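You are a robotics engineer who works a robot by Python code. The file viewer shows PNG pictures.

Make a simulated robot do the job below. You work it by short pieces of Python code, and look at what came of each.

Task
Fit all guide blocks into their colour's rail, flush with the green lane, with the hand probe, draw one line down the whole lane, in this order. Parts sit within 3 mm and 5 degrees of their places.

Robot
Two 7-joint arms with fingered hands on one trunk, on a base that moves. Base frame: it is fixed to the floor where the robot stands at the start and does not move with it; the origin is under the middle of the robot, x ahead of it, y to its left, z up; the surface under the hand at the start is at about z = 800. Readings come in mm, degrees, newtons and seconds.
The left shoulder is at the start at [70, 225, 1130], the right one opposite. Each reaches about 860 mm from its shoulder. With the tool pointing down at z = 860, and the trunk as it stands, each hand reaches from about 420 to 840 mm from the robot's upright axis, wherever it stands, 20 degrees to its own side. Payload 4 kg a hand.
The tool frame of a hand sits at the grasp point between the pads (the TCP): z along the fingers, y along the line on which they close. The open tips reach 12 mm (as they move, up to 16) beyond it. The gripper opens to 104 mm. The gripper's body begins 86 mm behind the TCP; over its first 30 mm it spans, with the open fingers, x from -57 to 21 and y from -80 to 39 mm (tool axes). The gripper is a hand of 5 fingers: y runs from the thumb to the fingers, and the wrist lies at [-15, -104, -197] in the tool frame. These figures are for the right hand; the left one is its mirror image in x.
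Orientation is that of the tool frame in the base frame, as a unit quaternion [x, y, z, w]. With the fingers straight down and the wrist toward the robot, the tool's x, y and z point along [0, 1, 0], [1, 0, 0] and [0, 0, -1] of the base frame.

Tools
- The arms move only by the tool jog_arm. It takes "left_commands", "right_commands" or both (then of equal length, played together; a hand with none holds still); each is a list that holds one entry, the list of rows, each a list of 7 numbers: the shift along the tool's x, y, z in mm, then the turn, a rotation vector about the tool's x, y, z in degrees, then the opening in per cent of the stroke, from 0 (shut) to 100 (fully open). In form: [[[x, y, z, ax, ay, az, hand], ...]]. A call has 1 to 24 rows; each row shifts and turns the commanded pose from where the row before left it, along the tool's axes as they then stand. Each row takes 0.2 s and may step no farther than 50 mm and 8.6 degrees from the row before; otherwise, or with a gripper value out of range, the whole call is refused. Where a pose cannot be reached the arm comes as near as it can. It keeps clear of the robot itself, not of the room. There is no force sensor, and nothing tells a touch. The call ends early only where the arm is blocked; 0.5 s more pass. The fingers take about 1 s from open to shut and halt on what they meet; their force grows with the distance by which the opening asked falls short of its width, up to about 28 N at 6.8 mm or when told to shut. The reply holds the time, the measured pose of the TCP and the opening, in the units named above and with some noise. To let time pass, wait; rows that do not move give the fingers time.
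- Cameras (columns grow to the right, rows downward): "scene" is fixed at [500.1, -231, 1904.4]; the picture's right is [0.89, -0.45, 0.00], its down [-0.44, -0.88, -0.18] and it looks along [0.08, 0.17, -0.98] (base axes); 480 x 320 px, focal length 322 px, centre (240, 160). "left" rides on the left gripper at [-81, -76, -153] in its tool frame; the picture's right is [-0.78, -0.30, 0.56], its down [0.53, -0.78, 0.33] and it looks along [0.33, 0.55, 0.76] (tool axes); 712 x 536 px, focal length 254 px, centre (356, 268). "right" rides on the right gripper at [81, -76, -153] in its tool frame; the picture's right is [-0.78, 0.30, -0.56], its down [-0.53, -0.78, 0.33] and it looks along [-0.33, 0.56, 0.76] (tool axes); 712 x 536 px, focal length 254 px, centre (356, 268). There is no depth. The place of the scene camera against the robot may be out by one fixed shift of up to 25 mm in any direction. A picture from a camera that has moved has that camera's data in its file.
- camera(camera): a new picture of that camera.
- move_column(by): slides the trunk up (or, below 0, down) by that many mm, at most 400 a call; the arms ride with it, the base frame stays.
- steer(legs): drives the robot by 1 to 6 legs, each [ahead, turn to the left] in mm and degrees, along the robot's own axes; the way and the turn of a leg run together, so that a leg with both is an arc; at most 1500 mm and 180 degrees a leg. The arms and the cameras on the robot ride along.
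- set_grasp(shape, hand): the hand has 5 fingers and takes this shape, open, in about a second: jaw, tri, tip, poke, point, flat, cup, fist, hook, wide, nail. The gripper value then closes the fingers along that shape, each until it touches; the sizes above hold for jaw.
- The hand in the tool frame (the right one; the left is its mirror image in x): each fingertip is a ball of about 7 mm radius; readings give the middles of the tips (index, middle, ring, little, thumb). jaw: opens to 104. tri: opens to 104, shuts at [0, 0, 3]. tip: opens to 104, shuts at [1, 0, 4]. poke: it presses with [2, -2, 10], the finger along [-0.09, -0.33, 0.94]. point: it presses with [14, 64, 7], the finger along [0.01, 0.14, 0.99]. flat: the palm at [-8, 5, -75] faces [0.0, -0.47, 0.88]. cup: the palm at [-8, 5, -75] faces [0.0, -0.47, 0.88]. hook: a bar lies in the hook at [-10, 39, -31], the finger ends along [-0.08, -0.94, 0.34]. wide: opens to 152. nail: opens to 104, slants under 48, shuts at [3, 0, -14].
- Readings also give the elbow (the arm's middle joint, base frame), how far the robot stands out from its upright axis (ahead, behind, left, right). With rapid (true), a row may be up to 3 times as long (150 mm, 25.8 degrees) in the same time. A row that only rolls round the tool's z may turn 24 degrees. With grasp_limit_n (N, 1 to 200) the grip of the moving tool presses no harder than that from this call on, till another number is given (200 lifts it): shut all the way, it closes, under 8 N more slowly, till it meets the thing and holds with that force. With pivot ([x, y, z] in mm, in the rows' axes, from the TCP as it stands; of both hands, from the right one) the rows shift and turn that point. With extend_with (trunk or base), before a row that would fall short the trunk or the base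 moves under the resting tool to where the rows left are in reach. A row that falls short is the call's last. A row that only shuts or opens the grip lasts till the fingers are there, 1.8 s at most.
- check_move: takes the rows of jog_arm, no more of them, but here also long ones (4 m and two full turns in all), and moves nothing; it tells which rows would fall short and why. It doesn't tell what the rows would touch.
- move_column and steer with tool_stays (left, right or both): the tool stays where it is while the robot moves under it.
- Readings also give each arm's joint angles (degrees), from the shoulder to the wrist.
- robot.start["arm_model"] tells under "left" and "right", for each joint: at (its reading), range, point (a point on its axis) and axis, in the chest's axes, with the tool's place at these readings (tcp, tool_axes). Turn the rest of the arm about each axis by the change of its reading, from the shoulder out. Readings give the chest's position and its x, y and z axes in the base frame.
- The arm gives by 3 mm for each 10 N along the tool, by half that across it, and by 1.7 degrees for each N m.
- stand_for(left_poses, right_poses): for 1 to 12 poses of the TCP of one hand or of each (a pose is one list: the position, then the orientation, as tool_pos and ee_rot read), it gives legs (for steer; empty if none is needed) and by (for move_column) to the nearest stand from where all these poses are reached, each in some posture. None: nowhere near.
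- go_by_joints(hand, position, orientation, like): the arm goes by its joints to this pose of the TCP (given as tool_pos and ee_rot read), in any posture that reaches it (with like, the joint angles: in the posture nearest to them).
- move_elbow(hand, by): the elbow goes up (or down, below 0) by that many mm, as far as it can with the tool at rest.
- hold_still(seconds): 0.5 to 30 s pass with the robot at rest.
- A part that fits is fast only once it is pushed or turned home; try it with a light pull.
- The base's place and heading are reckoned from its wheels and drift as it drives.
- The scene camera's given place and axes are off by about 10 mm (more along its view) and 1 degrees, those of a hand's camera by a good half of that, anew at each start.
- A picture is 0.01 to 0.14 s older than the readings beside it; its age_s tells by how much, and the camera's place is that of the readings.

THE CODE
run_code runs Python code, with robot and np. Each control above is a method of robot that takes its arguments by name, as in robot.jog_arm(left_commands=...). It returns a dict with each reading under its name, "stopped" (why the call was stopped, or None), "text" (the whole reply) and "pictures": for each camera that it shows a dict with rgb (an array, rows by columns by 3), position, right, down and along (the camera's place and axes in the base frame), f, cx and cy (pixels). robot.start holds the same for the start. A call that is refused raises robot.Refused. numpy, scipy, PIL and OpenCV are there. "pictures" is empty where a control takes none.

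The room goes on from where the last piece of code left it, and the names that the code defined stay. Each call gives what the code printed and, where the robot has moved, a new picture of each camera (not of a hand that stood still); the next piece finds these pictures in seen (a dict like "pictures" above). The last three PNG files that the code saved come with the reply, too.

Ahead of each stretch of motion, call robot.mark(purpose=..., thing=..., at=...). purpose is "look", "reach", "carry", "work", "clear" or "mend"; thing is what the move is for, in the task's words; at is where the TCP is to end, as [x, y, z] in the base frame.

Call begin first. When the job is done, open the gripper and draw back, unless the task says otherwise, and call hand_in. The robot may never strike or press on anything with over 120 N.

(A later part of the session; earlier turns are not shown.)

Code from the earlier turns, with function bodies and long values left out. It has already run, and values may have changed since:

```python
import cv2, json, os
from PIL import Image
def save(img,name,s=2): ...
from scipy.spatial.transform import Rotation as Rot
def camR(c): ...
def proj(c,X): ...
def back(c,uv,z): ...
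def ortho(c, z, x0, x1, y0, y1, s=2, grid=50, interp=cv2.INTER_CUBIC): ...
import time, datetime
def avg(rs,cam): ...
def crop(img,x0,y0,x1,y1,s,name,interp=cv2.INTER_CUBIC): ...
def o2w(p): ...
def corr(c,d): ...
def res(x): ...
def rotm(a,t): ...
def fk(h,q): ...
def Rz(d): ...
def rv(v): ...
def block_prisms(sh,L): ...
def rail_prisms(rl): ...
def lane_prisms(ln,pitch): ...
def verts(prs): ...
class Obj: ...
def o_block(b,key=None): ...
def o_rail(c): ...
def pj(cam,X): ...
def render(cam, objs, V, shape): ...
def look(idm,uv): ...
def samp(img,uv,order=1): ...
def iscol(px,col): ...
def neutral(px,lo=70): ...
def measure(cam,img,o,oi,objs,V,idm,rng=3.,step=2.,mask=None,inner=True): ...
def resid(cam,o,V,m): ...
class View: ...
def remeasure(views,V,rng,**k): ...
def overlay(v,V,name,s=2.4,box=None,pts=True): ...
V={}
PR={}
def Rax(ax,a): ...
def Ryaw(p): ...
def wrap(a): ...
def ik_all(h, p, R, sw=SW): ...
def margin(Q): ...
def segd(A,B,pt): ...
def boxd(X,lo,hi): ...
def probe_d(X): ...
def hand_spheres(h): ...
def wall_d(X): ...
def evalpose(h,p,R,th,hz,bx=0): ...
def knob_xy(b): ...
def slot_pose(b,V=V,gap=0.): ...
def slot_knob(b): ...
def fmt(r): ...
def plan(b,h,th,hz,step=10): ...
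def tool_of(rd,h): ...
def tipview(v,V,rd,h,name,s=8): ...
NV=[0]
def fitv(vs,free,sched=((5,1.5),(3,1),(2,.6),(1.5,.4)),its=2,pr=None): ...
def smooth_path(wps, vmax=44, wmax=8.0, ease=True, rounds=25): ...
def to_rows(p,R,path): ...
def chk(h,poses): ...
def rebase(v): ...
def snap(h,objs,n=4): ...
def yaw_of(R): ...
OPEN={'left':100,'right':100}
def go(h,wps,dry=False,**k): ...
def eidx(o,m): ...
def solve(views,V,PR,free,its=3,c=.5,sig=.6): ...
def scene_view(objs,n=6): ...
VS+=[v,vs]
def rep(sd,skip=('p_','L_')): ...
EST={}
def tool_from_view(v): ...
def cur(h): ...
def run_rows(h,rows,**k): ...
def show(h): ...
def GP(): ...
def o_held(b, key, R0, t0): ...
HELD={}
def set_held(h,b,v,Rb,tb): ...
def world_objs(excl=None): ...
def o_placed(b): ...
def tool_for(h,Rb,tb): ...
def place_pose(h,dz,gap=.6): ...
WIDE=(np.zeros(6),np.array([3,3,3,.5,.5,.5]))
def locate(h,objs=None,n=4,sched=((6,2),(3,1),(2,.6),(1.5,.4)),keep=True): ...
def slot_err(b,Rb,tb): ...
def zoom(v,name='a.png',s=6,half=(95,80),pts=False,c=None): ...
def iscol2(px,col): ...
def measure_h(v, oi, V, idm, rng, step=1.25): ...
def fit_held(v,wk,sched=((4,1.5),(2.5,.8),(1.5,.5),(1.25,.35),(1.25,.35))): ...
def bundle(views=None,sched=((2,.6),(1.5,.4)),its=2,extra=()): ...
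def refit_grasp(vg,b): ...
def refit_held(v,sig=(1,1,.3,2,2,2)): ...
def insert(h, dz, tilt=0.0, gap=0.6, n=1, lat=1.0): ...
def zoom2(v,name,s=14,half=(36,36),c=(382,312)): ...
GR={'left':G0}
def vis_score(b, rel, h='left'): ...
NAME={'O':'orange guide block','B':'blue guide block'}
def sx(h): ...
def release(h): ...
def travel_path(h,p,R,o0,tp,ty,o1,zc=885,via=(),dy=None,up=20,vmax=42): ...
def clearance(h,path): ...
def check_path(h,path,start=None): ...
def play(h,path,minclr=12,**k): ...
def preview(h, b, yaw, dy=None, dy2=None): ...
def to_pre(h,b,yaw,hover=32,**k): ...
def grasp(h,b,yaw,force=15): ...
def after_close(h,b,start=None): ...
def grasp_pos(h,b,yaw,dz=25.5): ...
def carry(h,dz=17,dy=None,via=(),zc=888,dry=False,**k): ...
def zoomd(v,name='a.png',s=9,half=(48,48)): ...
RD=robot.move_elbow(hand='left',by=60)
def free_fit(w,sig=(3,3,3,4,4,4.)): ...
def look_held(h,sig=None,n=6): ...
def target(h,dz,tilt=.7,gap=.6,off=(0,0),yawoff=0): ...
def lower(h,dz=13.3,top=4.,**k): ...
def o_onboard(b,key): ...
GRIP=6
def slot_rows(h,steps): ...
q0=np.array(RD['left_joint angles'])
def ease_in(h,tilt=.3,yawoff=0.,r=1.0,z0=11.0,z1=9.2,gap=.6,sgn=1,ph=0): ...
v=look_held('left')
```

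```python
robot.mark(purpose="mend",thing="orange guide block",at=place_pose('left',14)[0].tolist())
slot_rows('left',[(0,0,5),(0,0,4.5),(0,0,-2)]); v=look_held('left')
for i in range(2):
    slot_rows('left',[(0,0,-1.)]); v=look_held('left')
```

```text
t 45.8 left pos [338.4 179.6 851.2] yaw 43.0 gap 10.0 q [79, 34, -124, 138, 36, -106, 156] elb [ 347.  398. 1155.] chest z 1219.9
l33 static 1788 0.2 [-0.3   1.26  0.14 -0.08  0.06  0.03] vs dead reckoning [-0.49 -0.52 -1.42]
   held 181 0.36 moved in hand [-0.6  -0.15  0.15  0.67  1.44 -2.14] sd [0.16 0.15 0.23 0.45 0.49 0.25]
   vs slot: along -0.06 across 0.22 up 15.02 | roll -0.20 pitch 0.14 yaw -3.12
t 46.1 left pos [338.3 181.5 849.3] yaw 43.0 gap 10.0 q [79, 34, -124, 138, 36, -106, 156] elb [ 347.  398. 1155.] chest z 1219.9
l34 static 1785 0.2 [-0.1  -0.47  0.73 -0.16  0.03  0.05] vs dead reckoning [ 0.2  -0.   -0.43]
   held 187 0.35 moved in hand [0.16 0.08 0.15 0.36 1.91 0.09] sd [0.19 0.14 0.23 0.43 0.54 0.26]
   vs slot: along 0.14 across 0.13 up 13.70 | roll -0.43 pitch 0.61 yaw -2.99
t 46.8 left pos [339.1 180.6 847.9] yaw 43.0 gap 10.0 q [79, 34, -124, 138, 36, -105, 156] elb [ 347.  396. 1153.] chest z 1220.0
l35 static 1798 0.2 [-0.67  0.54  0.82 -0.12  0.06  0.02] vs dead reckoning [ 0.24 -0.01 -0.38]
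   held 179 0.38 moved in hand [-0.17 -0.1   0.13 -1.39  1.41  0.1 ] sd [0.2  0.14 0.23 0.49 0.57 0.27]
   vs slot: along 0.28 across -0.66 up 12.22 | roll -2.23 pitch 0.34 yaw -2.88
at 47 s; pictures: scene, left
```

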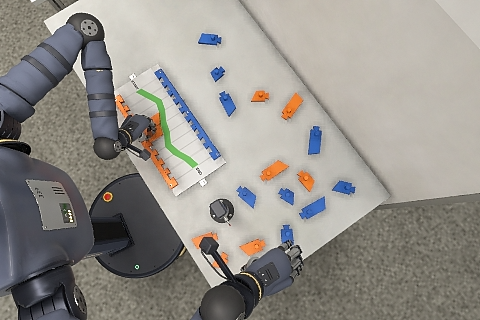

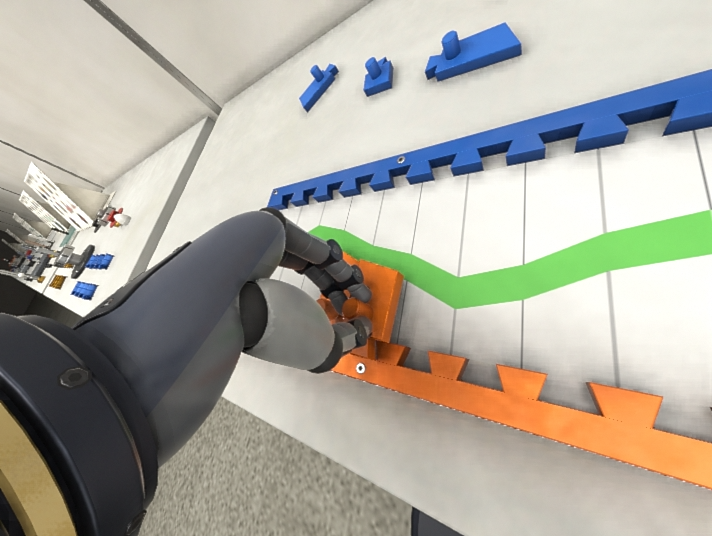

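```python
HELD['left']=(lambda w:('O4',)+(lambda p,R,Rb,tb:(R.T@Rb,(tb-p)@R))(*tool_from_view(w),*w.objs[-1].fn(V)[1:]))(VS[-2])
v=look_held('left')
RD=robot.hold_still(seconds=1.0); v=look_held('left'); zoom(v,'a.png',10,(55,65),True)
```

```text
l36 static 1803 0.2 [-0.68  0.53  0.82 -0.12  0.06  0.02] vs dead reckoning [-0. -0.  0.]
   held 172 0.43 moved in hand [ 0.02 -0.06  0.13 -0.33  1.85  0.21] sd [0.21 0.14 0.23 0.51 0.61 0.28]
   vs slot: along 0.36 across -0.28 up 12.30 | roll -1.13 pitch 0.65 yaw -2.78
l37 static 1791 0.19 [-0.52  0.38  0.69 -0.04  0.09  0.02] vs dead reckoning [-0.02 -0.06  0.11]
   held 182 0.29 moved in hand [0.7  0.17 0.11 0.09 4.32 4.13] sd [0.22 0.14 0.23 0.38 0.52 0.24]
   vs slot: along 0.23 across -1.14 up 13.06 | roll -0.38 pitch 3.01 yaw 1.38
at 48 s; pictures: scene, a.png
```

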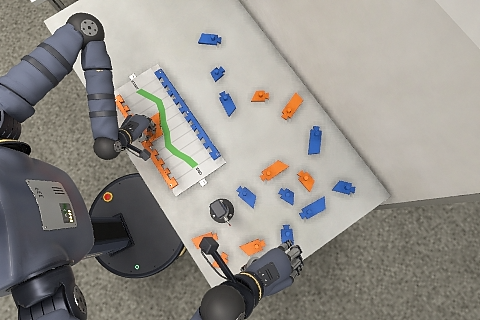

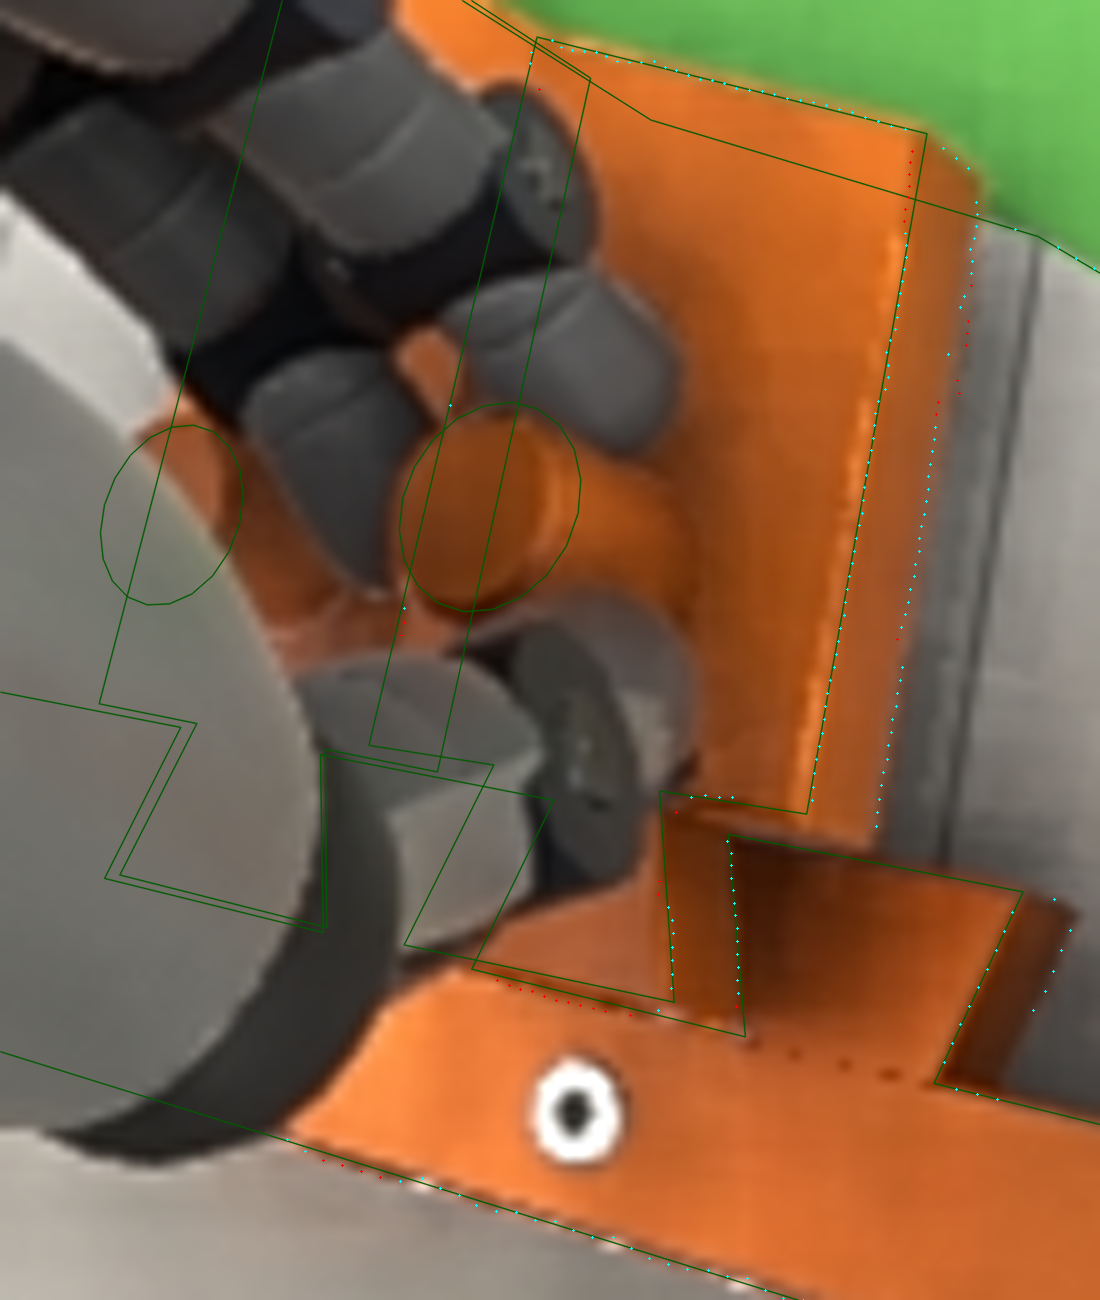

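```python
ws=[w for w in VS if w.name in ('l28','l29','l33','l34','l36','l37')]
ims=[crop((w.img/255)**.8*255,322,250,412,375,6,'a.png') for w in ws]
for im,w in zip(ims,ws):
    cv2.putText(im,w.name,(5,25),0,.8,(255,0,0),2)
    for x in range(0,540,60):
        for y in range(0,750,60): cv2.circle(im,(x,y),1,(0,255,255),-1)
Image.fromarray(np.vstack([np.hstack(ims[:3]),np.hstack(ims[3:])])).save('a.png')
print(RD['left_fingertips'],RD['left_finger_gap'])
```

```text
[[-8.8, 11.9, 4.2], [8.5, 10.0, 2.7], [24.7, -4.2, -65.1], [37.0, -6.3, -70.7], [-0.4, -11.4, 1.4]] 10.0
at 48 s; pictures: a.png
```

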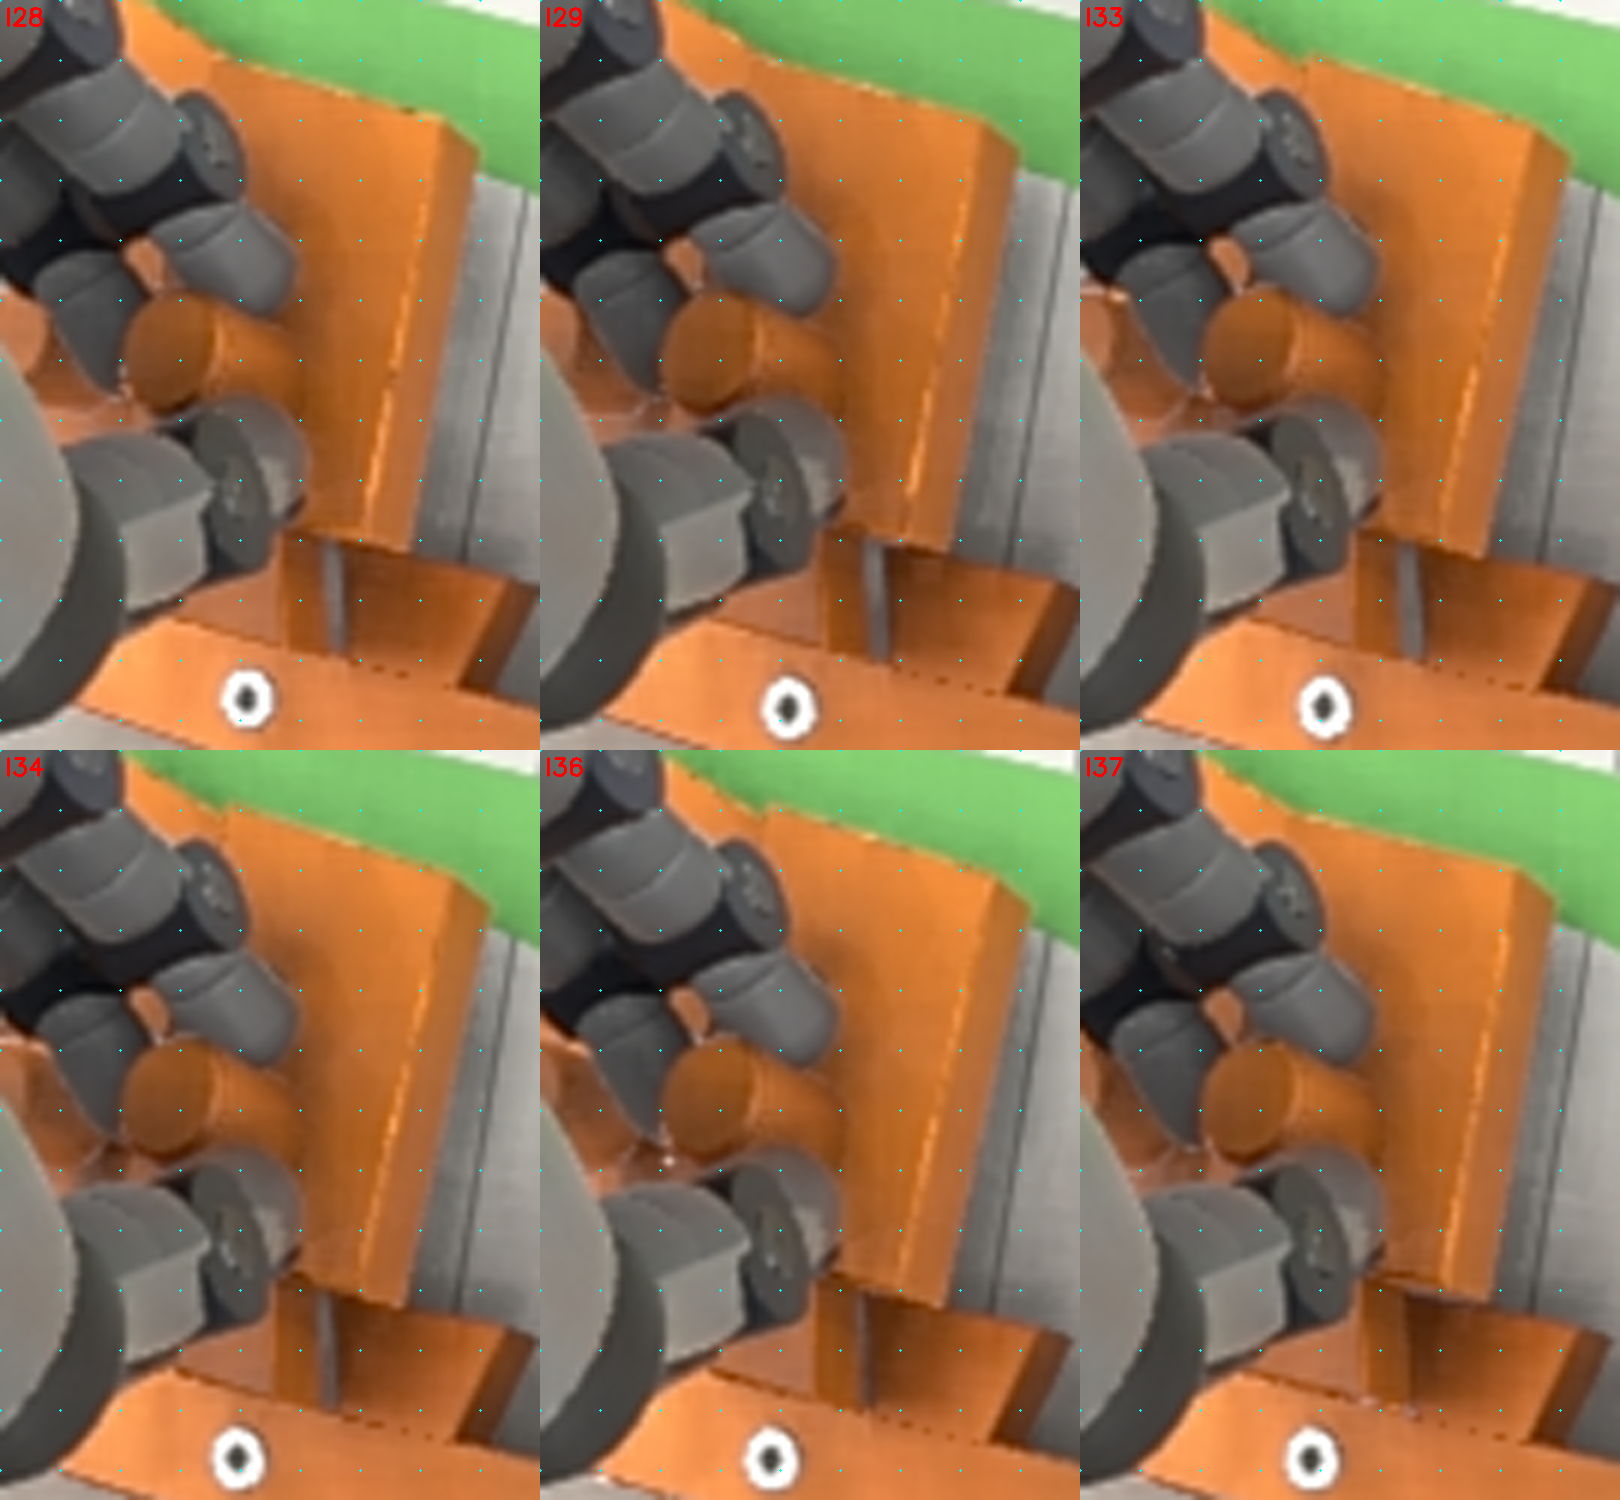

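```python
def epose(h,s,al,ac,z,roll,yaw=0.,pitch=0.):
    # tool pose that puts the middle of the dovetail's low flank (side s) at that offset (ac>0: toward the low side) and height
    o,a=slot_pose(HELD[h][0],V,.6); A=Rz(a); ref=np.array([-7,9.6*s,0])
    Rb=A@Rz(yaw)@rv([0,pitch,0])@rv([-s*roll,0,0]); tb=o+A@(ref+[al,ac*s,z])-Rb@ref
    return tool_for(h,Rb,tb)+(OPEN[h],)
def flank_err(h,s):
    p,R=cur(h); b,Rr,tr=HELD[h]; o,a=slot_pose(b,V,.6); A=Rz(a); ref=np.array([-7,9.6*s,0]); e=(p+R@(tr+Rr@ref)-o)@A-ref
    print('   low flank: along %.2f toward low side %.2f height %.2f'%(e[0],e[1]*s,e[2])); return e*[1,s,1]
def rows_to(h,path,**k):
    p,R=cur(h); full=[]; a=(p,R,OPEN[h])
    for w in path: full+=smooth_path([a,w],vmax=30,wmax=7,ease=False); a=w
    r=run_rows(h,to_rows(p,R,full),**k); show(h)
robot.mark(purpose="work",thing="orange guide block",at=place_pose('left',0)[0].tolist())
p,R=cur('left')
rows_to('left',[(p+[0,0,4],R,OPEN['left']),epose('left',1,.3,-1.3,19.5,7),epose('left',1,.3,-1.3,16,7)])
v=look_held('left'); flank_err('left',1); zoom(v,'a.png',10,(55,65),True)
```

```text
t 49.1 left pos [338.9 184.1 852.8] yaw 41.6 gap 9.2 q [78, 41, -125, 142, 26, -102, 156] elb [ 319.  431. 1152.] chest z 1217.9
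l38 static 1804 0.17 [-1.35 -0.38  0.5   0.09 -0.02  0.03] vs dead reckoning [0.76 0.98 0.11]
   held 173 0.24 moved in hand [-0.08 -0.13  0.06  0.56  3.6  -0.94] sd [0.19 0.12 0.23 0.39 0.47 0.17]
   vs slot: along 1.17 across -0.28 up 17.14 | roll -6.78 pitch -0.28 yaw -0.57
   low flank: along 1.26 toward low side -0.28 height 15.97
at 49 s; pictures: scene, left, a.png
```

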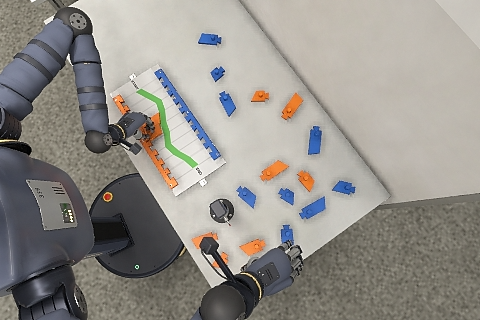

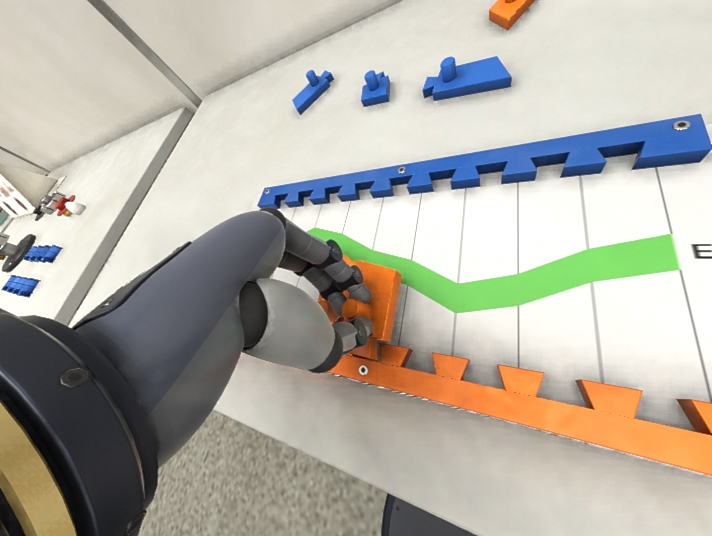

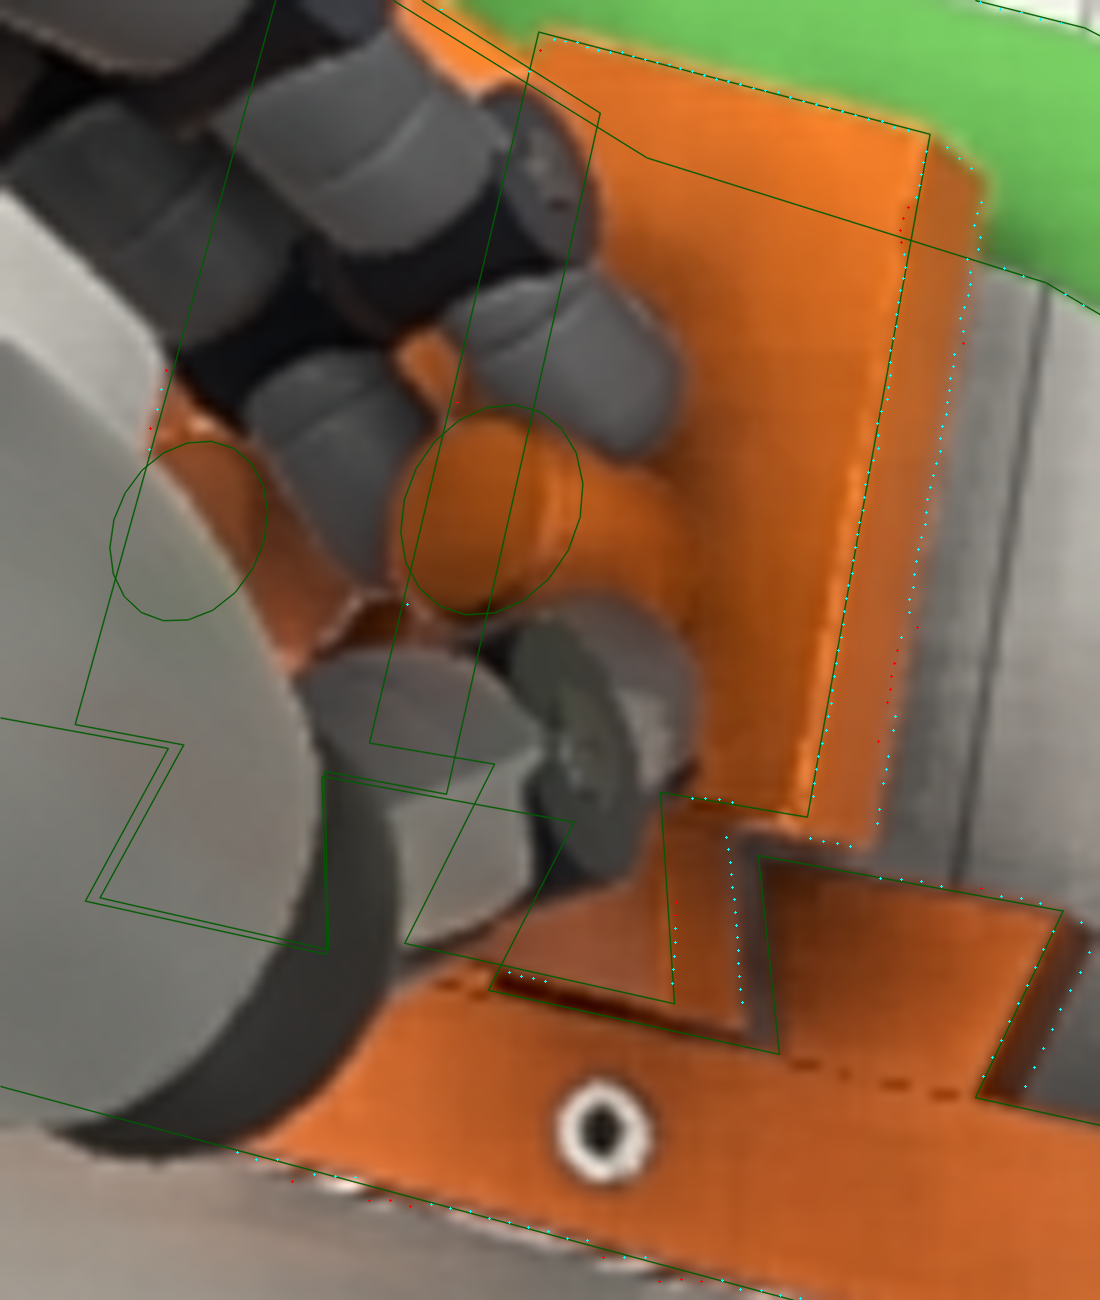

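```python
def roll_in(h,s,v,gain=.7,al=.35,push=.9,yaw=0.):
    p,R=cur(h); EST[h]=(p-(1-gain)*np.clip(v.dr,-3,3),R)
    path=[epose(h,s,al,-1.3,13,7,yaw),epose(h,s,al,-1.3,10.4,7,yaw),epose(h,s,al,-.1,10.3,7,yaw),epose(h,s,al,push,10.,7,yaw),
          epose(h,s,al,push,8.3,5,yaw),epose(h,s,al*.6,push*.6,7.2,2.5,yaw),epose(h,s,.1,.15,6,0,yaw)]
    rows_to(h,path); return look_held(h)
v=roll_in('left',1,v); zoomd(v)
```

```text
t 50.8 left pos [337.6 181.  842.9] yaw 42.2 gap 8.9 q [71, 36, -120, 137, 27, -110, 153] elb [ 328.  407. 1122.] chest z 1221.8
l39 static 1735 0.18 [-1.02  0.48  0.58 -0.1  -0.   -0.01] vs dead reckoning [-0.43 -0.15  1.06]
   held 172 0.3 moved in hand [ 0.57  0.67  0.05 -0.41  5.29  0.7 ] sd [0.19 0.14 0.23 0.41 0.48 0.22]
   vs slot: along -0.09 across 0.18 up 7.41 | roll -0.71 pitch 1.21 yaw 0.77
at 51 s; pictures: scene, left, a.png
```

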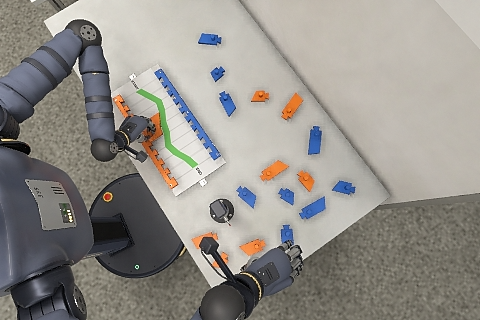

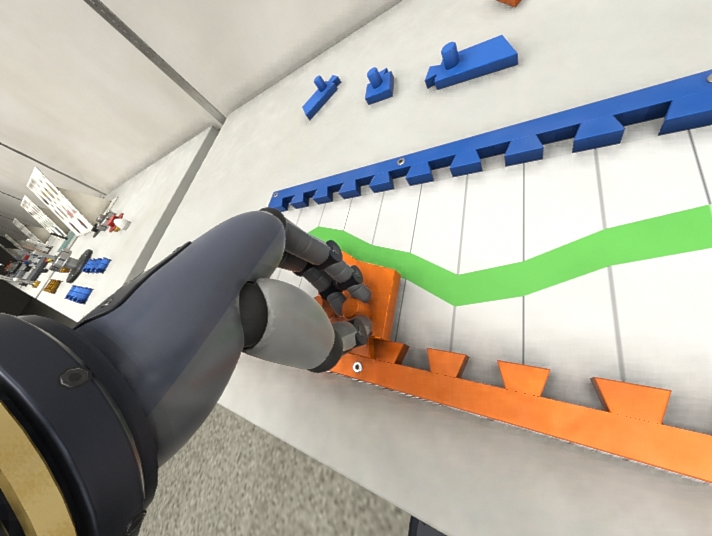

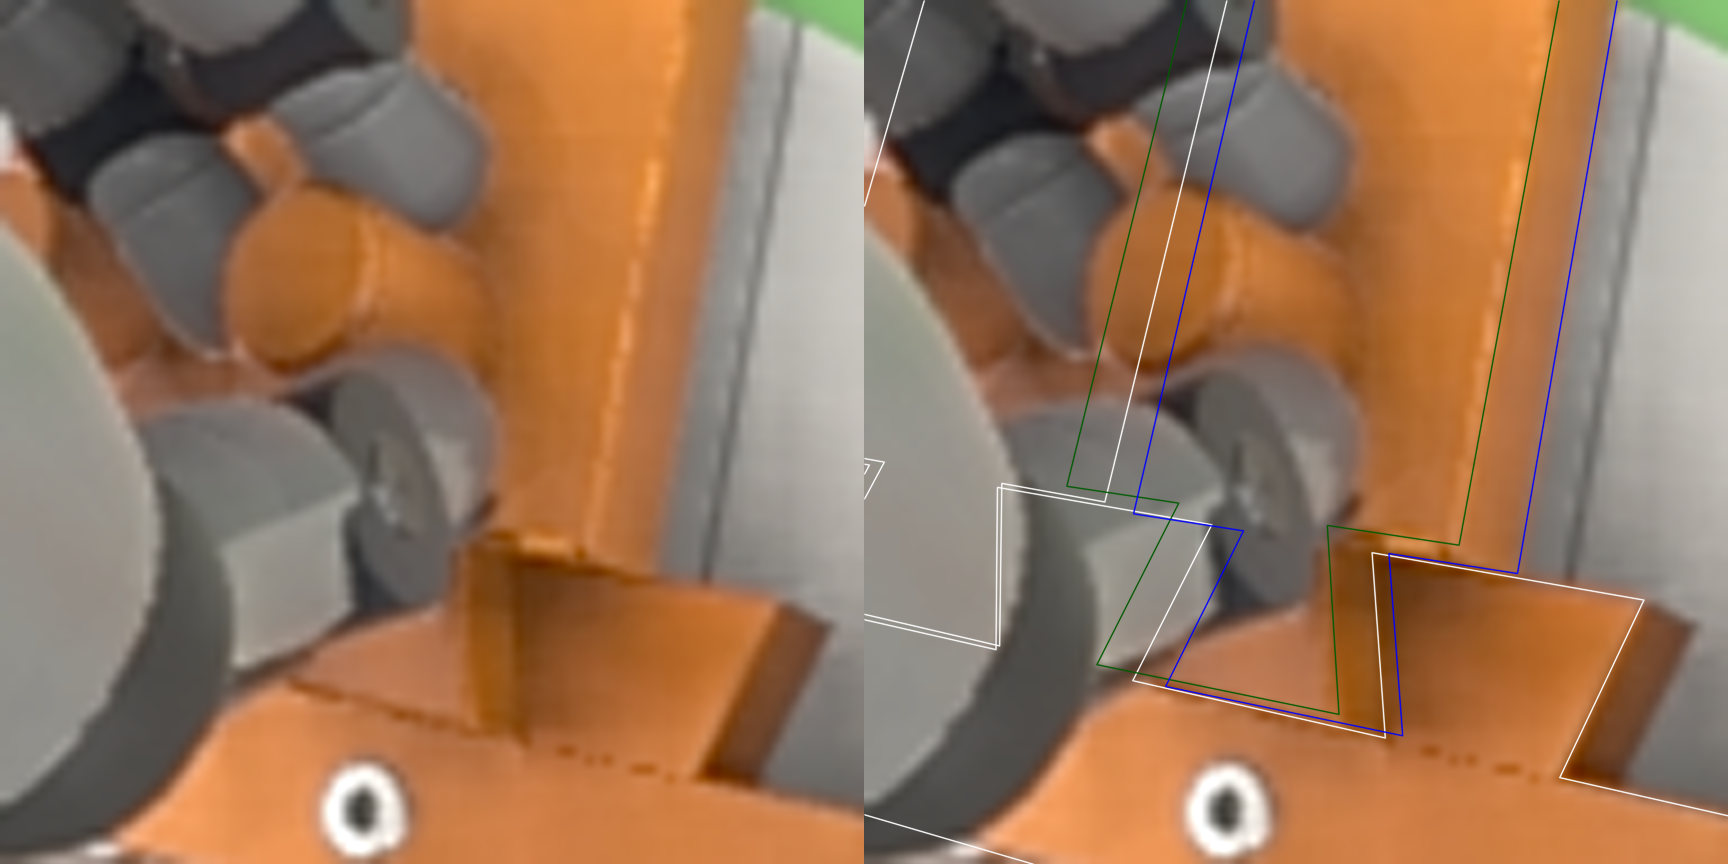

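```python
def seat(h,v,dyaw=None,press=1.0):
    e,w=v.err; dy=-np.clip(w[2],-1,1)*.7 if dyaw is None else dyaw; d=e[2]+press-np.clip(v.dr[2],0,1)*.5
    slot_rows(h,[(0,0,-d*.4,dy),(0,0,-d*.35),(0,0,-d*.25)]); return look_held(h)
v=seat('left',v); zoomd(v)
```

```text
t 51.9 left pos [336.9 181.7 835.4] yaw 41.8 gap 9.8 q [70, 36, -121, 136, 26, -109, 152] elb [ 326.  406. 1118.] chest z 1222.2
l40 static 1774 0.18 [ 0.38 -0.22  0.07 -0.01 -0.04  0.04] vs dead reckoning [ 0.59  0.   -0.11]
   held 145 0.27 moved in hand [-1.03 -0.15  0.16  2.55  4.52 -0.19] sd [0.39 0.16 0.24 0.44 0.91 0.42]
   vs slot: along -0.10 across 1.27 up -0.79 | roll 2.10 pitch -0.03 yaw 0.04
at 52 s; pictures: scene, left, a.png
```

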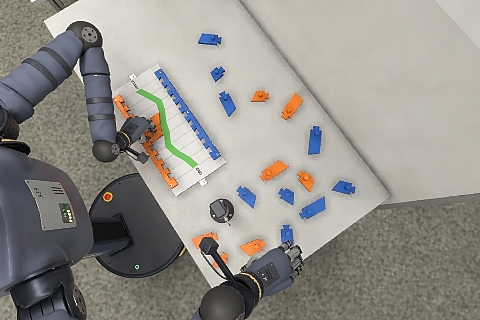

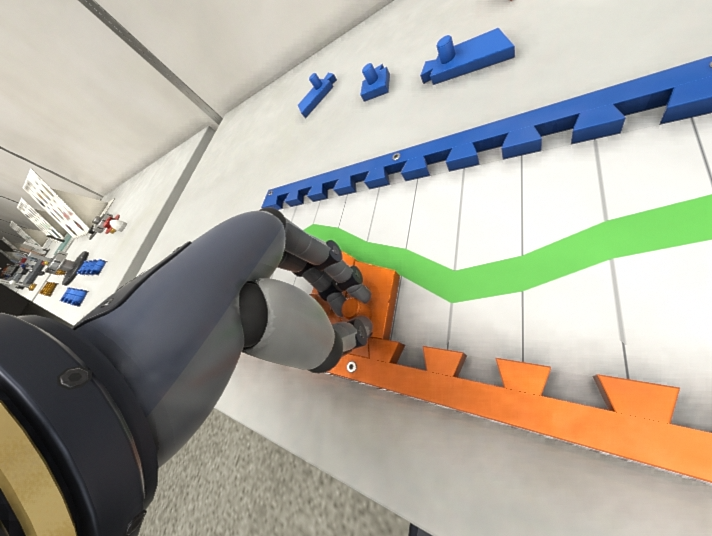

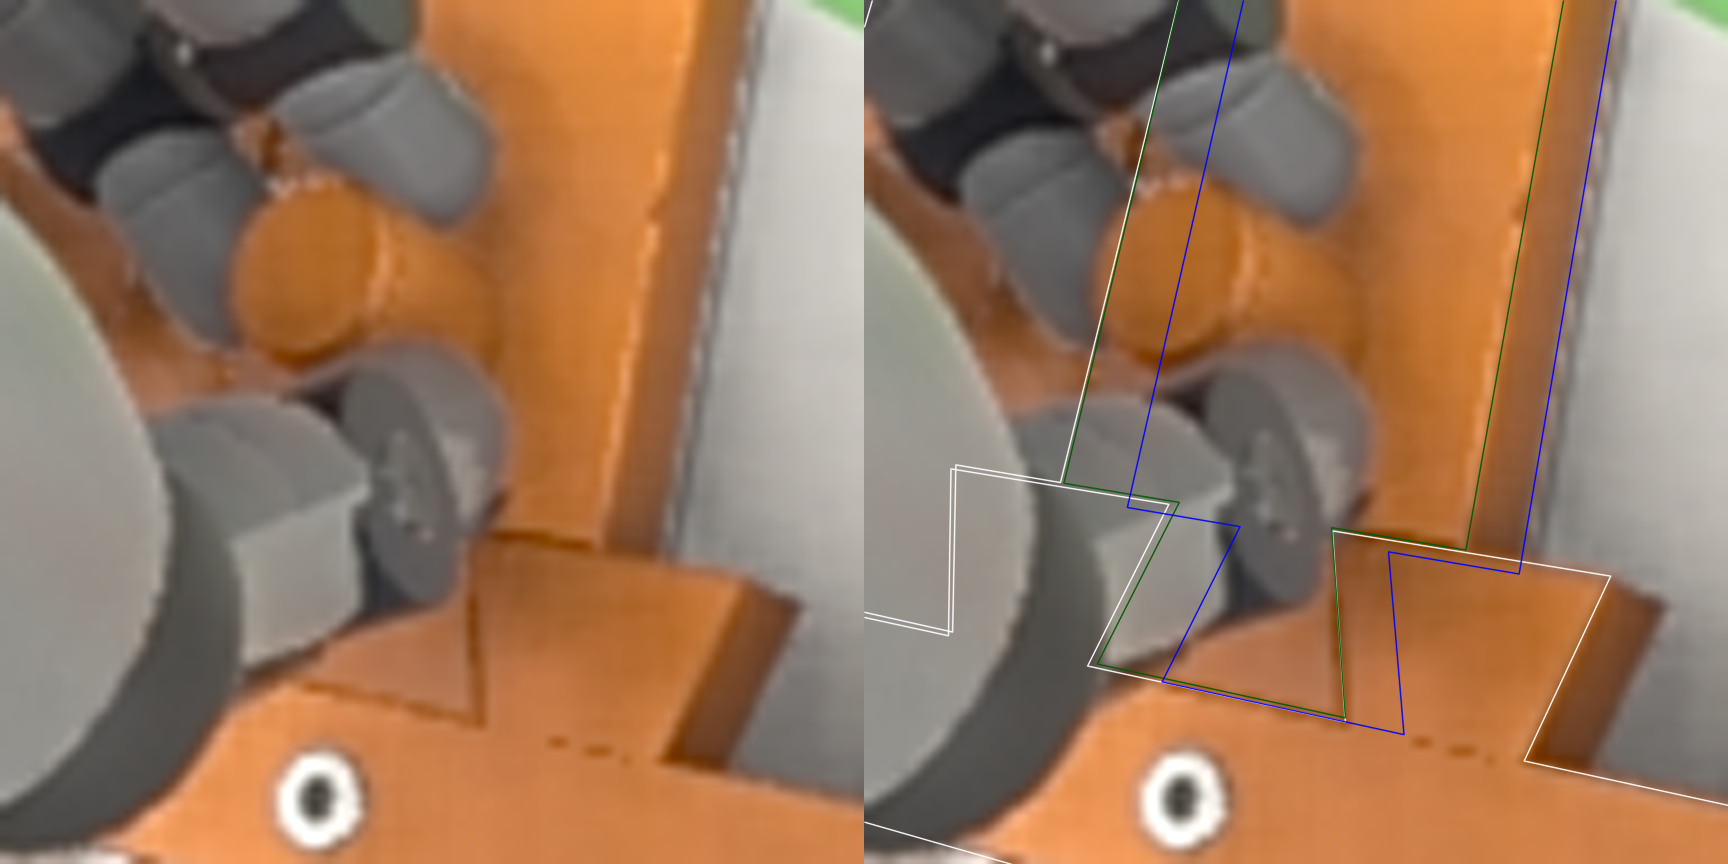

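```python
def predict(h,path,q0=None,th=0.,hz=None):
    # rough forecast of the joint angles: least joint motion along the path
    q=np.array(RD[h+'_joint angles'] if q0 is None else q0,float); ch=np.array(RD['chest position'],float); Rb=np.array(RD['chest axes']).T; out=[]
    if hz is not None: ch=np.array([0,0,1130.+hz]); Rb=Rz(th)
    for p,R,o in path:
        Q,E,_=ik_all(h,(p-ch)@Rb,Rb.T@R,np.radians(np.arange(-180,180,2.)))
        if len(Q)==0: out.append(np.full(10,np.nan)); continue
        m=margin(Q); c=((Q-q)**2).sum(1)+20*(np.maximum(4-m,0)**2).sum(1); i=c.argmin(); q=Q[i]; out.append(np.r_[q,Rb@E[i]+ch])
    return np.array(out)
def preview(h,b,yaw,dy=None,dy2=None,s=0,q0=None,th=0,hz=None):
    p,R=cur(h); g=grasp_pos(h,b,yaw); d=float(wrap(slot_pose(b)[1]-V['p_'+b][2])) if dy2 is None else dy2; k=np.r_[slot_knob(b),V['brd'][3]+25]
    y0=yaw_of(R); d1=float(wrap(yaw-y0)) if dy is None else dy; p1=np.r_[p[:2],max(p[2],885)]; g1=np.r_[g[:2],885]; k1=np.r_[k[:2],885]
    A=Rz(slot_pose(b)[1]); Qr=A@rv([-7*s,0,0])@A.T
    path=[(p1,R,30)]+[(p1+(g1-p1)*f,Ryaw(y0+d1*f),30) for f in np.linspace(0,1,8)[1:]]+[(g,Ryaw(yaw),30),(g1,Ryaw(yaw),30)]+[(g1+(k1-g1)*f,Ryaw(yaw+d*f),30) for f in np.linspace(0,1,12)[1:]]+[(k+[0,0,14],Qr@Ryaw(yaw+d),30),(k,Ryaw(yaw+d),30)]
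    F=predict(h,path,q0,th,hz); print(b,'pick',yaw,'place',round(wrap(yaw+d)),'clr',clearance(h,path),check_path(h,path)[:260] if hz is None else '')
    print('     q pick',F[8,:7].round(0),'place',F[-2,:7].round(0),'elbow',F[-2,7:].round(0),'min elbow z',np.nanmin(F[:,9]).round(0),'min margin',np.nanmin(margin(F[:,:7]),0).round(0))
for y in (5,15,22): preview('left','O2',y,s=1)
```

```text
O2 pick 5 place -141 clr (179, 72) every row is in reach
     q pick [  77.   11. -107.   39.   66.  -40.   52.] place [  72.   51. -100.  109.  114.  -64.  -98.] elbow [ 279.  468. 1149.] min elbow z 1141.0 min margin [81. 34. 27.  1. 49.  3. 18.]
O2 pick 15 place -131 clr (178, 74) every row is in reach
     q pick [  77.    9. -107.   37.   61.  -46.   64.] place [ 70.  54. -99. 111. 113. -59. -91.] elbow [ 264.  480. 1147.] min elbow z 1140.0 min margin [81. 32. 27.  1. 51.  3. 18.]
O2 pick 22 place -124 clr (177, 75) every row is in reach
     q pick [  76.    6. -107.   34.   60.  -49.   71.] place [  74.   56. -105.  113.  116.  -52.  -88.] elbow [ 261.  486. 1162.] min elbow z 1138.0 min margin [81. 29. 27.  1. 48.  3. 18.]
at 52 s; pictures: scene
```

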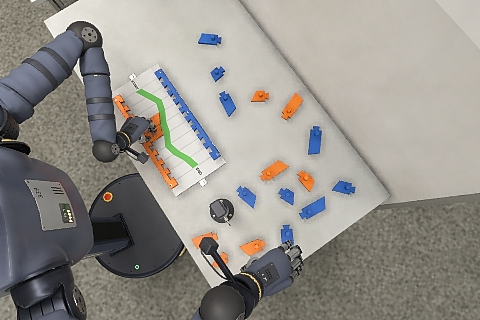

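```python
def after_close(h,b,start=None):
    show(h); print('   tips',RD[h+'_fingertips'][0],RD[h+'_fingertips'][1],RD[h+'_fingertips'][4]); HELD.pop(h,None)
    NV[0]+=1; key='p_%sg%d'%(b,NV[0]); V[key]=np.array(V['p_'+b] if start is None else start).copy(); PR[key]=(V[key].copy(),np.array([3,3,8.]))
    objs=world_objs(b)+[o_block(b,key)]; v=snap(h,objs,6); vk='v_'+v.name
    for rng,c in ((6,2),(3,1),(2,.6),(1.5,.4)):
        remeasure([v],V,rng); v.meas.pop(len(objs)-1,None); sd,n1,e1=solve([v],V,{vk:WIDE},[vk],2,c)
    fitv([v],[key],((7,2),(4,1.5))); print(v.name,'static',n1,round(e1,2),V[vk],'sd',sd[vk][:3],'vs dead reckoning',tool_from_view(v)[0]-cur(h)[0])
    r=fit_held(v,key); set_held(h,b,v,Rz(V[key][2]),np.r_[V[key][:2],V['zt'][0]]); GR[h]=HELD[h]; VS.append(v); _,Rr,tr=HELD[h]; v.key=key
    print('   fit',r[1],round(r[2],2),'shifted by',V[key]-V['p_'+b],'knob in tool',tr+Rr@GP()); return v
def grasp(h,b,yaw):
    p,R=cur(h); g=grasp_pos(h,b,yaw)
    robot.mark(purpose="reach",thing=NAME[b[0]],at=g.tolist())
    path=smooth_path([(p,R,OPEN[h]),(g+[0,0,17],Ryaw(yaw),OPEN[h]),(g,Ryaw(yaw),OPEN[h])],vmax=18)
    t=check_path(h,path)
    if 'every row' not in t: raise Exception(t)
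    run_rows(h,to_rows(p,R,path)+[[0,0,0,0,0,0,GRIP]],grasp_limit_n=200)
    return after_close(h,b)
def carry(h,s,dy=None,via=(),zc=890,dry=False,z=16.5,**k):
    p,R=cur(h); o=OPEN[h]; tp,tR,_=epose(h,s,.35,-1.3,z+4,7); yl=yaw_of(place_pose(h,0)[1])
    path=travel_path(h,p,R,o,tp,yl,o,zc=zc,via=via,dy=dy,up=22,vmax=40)
    E=Rot.from_matrix(tR@path[-1][1].T).as_rotvec(); n=len(path)
    path=[(q,Rot.from_rotvec(E*np.clip((i-1)/(n-3),0,1)).as_matrix()@Q,o) for i,(q,Q,_) in enumerate(path)]+[(tp-[0,0,4],tR,o)]
    if dry: print(n,check_path(h,path),clearance(h,path)); return
    robot.mark(purpose="carry",thing=NAME[HELD[h][0][0]],at=place_pose(h,0)[0].tolist()); play(h,path,**k)
    v=look_held(h); flank_err(h,s); return v
v=to_pre('left','O2',22)
vg=grasp('left','O2',22); zoom(vg,'a.png',8,(70,60),True)
```

```text
13 rows, clearance probe/wall (177, 75)
t 56.3 left pos [753.8 144.4 859.2] yaw 22.2 gap 31.7 q [79, 9, -104, 41, 58, -54, 72] elb [ 391.  260. 1152.] chest z 1219.9
l41 n,err (696, np.float64(0.222)) pose corr [-0.56  0.43  0.65 -0.03  0.    0.04]
block moved [0.11 0.02 0.19] {}
t 58.2 left pos [753.5 142.9 827.2] yaw 21.8 gap 11.5 q [76, 7, -104, 35, 57, -51, 71] elb [ 388.  245. 1132.] chest z 1219.9
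   tips [-9.0, 12.7, 3.7] [9.2, 10.8, 2.7] [-0.8, -9.6, 2.5]
l43 static 601 0.28 [-0.77  1.65 -0.1  -0.05 -0.06  0.02] sd [0.05 0.04 0.05] vs dead reckoning [-0.75 -0.09 -1.71]
   fit 188 0.25 shifted by [1.57 1.   5.68] knob in tool [-1.35  2.49  3.33]
at 58 s; pictures: scene, left, a.png
```

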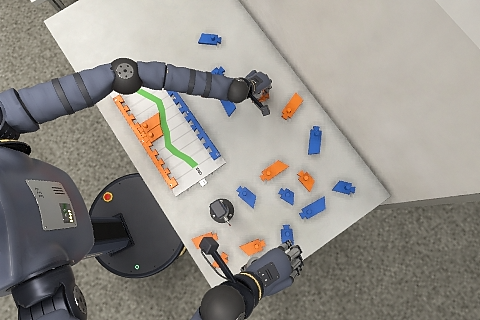

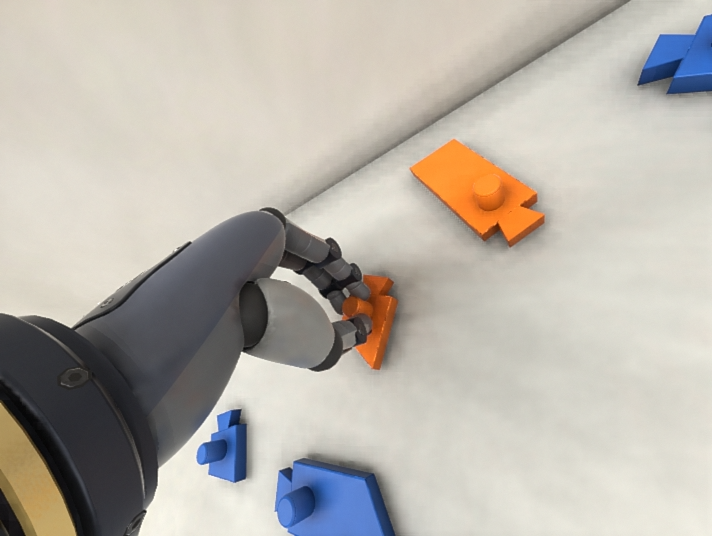

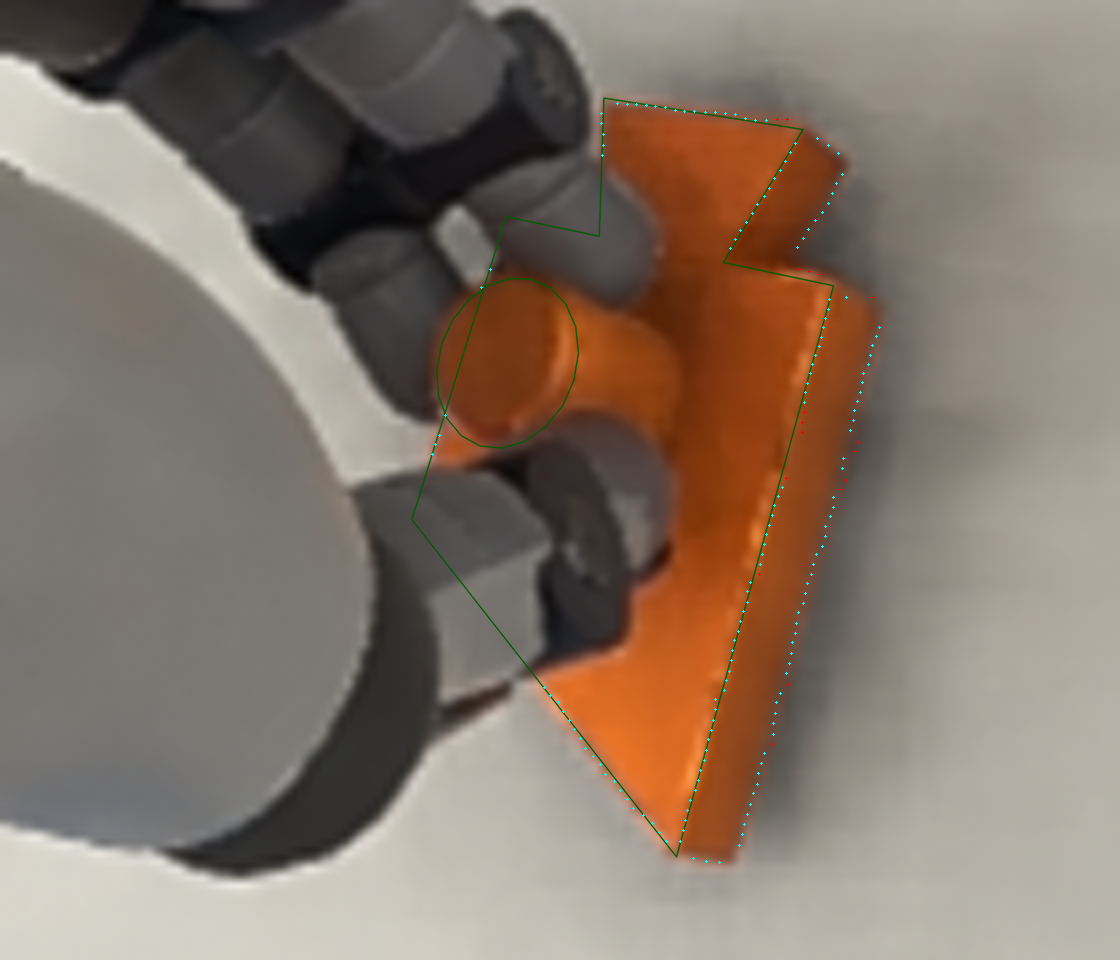

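```python
drop={'l9','l10','l12','l13','l20','l21','l22','l24','l30','l31','l32','l34','l35','l36','l37','l27','l14','l39'}
VS=[w for w in VS if w.name not in drop]
def regrasp_fit(v):
    h=v.cn; b=v.objs[-1].name; key=v.key; r=fit_held(v,key); set_held(h,b,v,Rz(V[key][2]),np.r_[V[key][:2],V['zt'][0]]); GR[h]=HELD[h]; print('knob in tool',HELD[h][2]+HELD[h][1]@GP())
t0=time.time(); sd=bundle(); print(time.time()-t0); rep(sd,('p_','L_','v_'))
regrasp_fit(vg)
v=carry('left',1); zoom(v,'a.png',8,(70,60),True)
```

```text
bundle 22 31133 0.145
9.73215126991272
m_scene [ -0.74  -3.35 -19.76   0.12  -0.71  -0.2 ] [3.62 3.01 1.22 0.15 0.18 0.05]
m_right [ 0.05 -2.2   6.82  0.43  0.9  -0.15] [0.58 0.51 0.93 0.08 0.08 0.08]
m_left [-0.61  4.46  4.4   0.51  0.36  0.12] [0.52 0.34 0.75 0.03 0.03 0.04]
zt [802.1] [0.94]
blk [38.78 10.79 14.81 23.62 14.01 15.46  7.71 18.1 ] [0.04 0.04 0.15 0.09 0.03 0.06 0.05 0.06]
brd [397.53 189.96   8.08 811.54] [0.18 0.17 0.04 0.94]
rail [ 40.    73.98  11.58  16.    24.82  13.9   30.06 200.05] [0.01 0.02 0.03 0.04 0.05 0.02 0.02 0.06]
lane [-10.1   10.    29.85  19.89  -0.11 -10.07 -30.14 -20.23  -0.22   9.92  24.08] [0.08 0.04 0.03 0.03 0.04 0.04 0.03 0.03 0.02 0.03 0.03]
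e_scene [ 0.06  0.22 -0.04  0.    0.  ] [0.04 0.04 0.08 0.2  0.2 ]
e_right [-0.1   0.06  0.    0.02  0.13] [0.03 0.03 0.2  0.16 0.07]
e_left [-0.18 -0.04 -0.11  0.13  0.02] [0.01 0.02 0.02 0.02 0.03]
q_O1 [ 0.46  0.44 -0.7 ] [0.24 0.33 0.43]
knob in tool [-0.93  3.13  4.34]
23 rows, clearance probe/wall (214, 75)
t 63.1 left pos [349.3 148.  854.3] yaw -130.6 gap 10.0 q [74, 55, -103, 111, 117, -57, -94] elb [ 266.  483. 1157.] chest z 1219.6
l44 static 822 0.23 [ 1.12 -1.49 -0.4  -0.03 -0.02  0.02] vs dead reckoning [ 1.79  0.57 -0.02]
   held 168 0.24 moved in hand [-0.01  0.15 -0.   -0.21 -0.93 -3.61] sd [0.22 0.18 0.2  0.42 0.84 0.59]
   vs slot: along 2.39 across -0.01 up 17.44 | roll -7.66 pitch -0.66 yaw -3.83
   low flank: along 3.05 toward low side 0.34 height 16.05
at 63 s; pictures: scene, left, a.png
```

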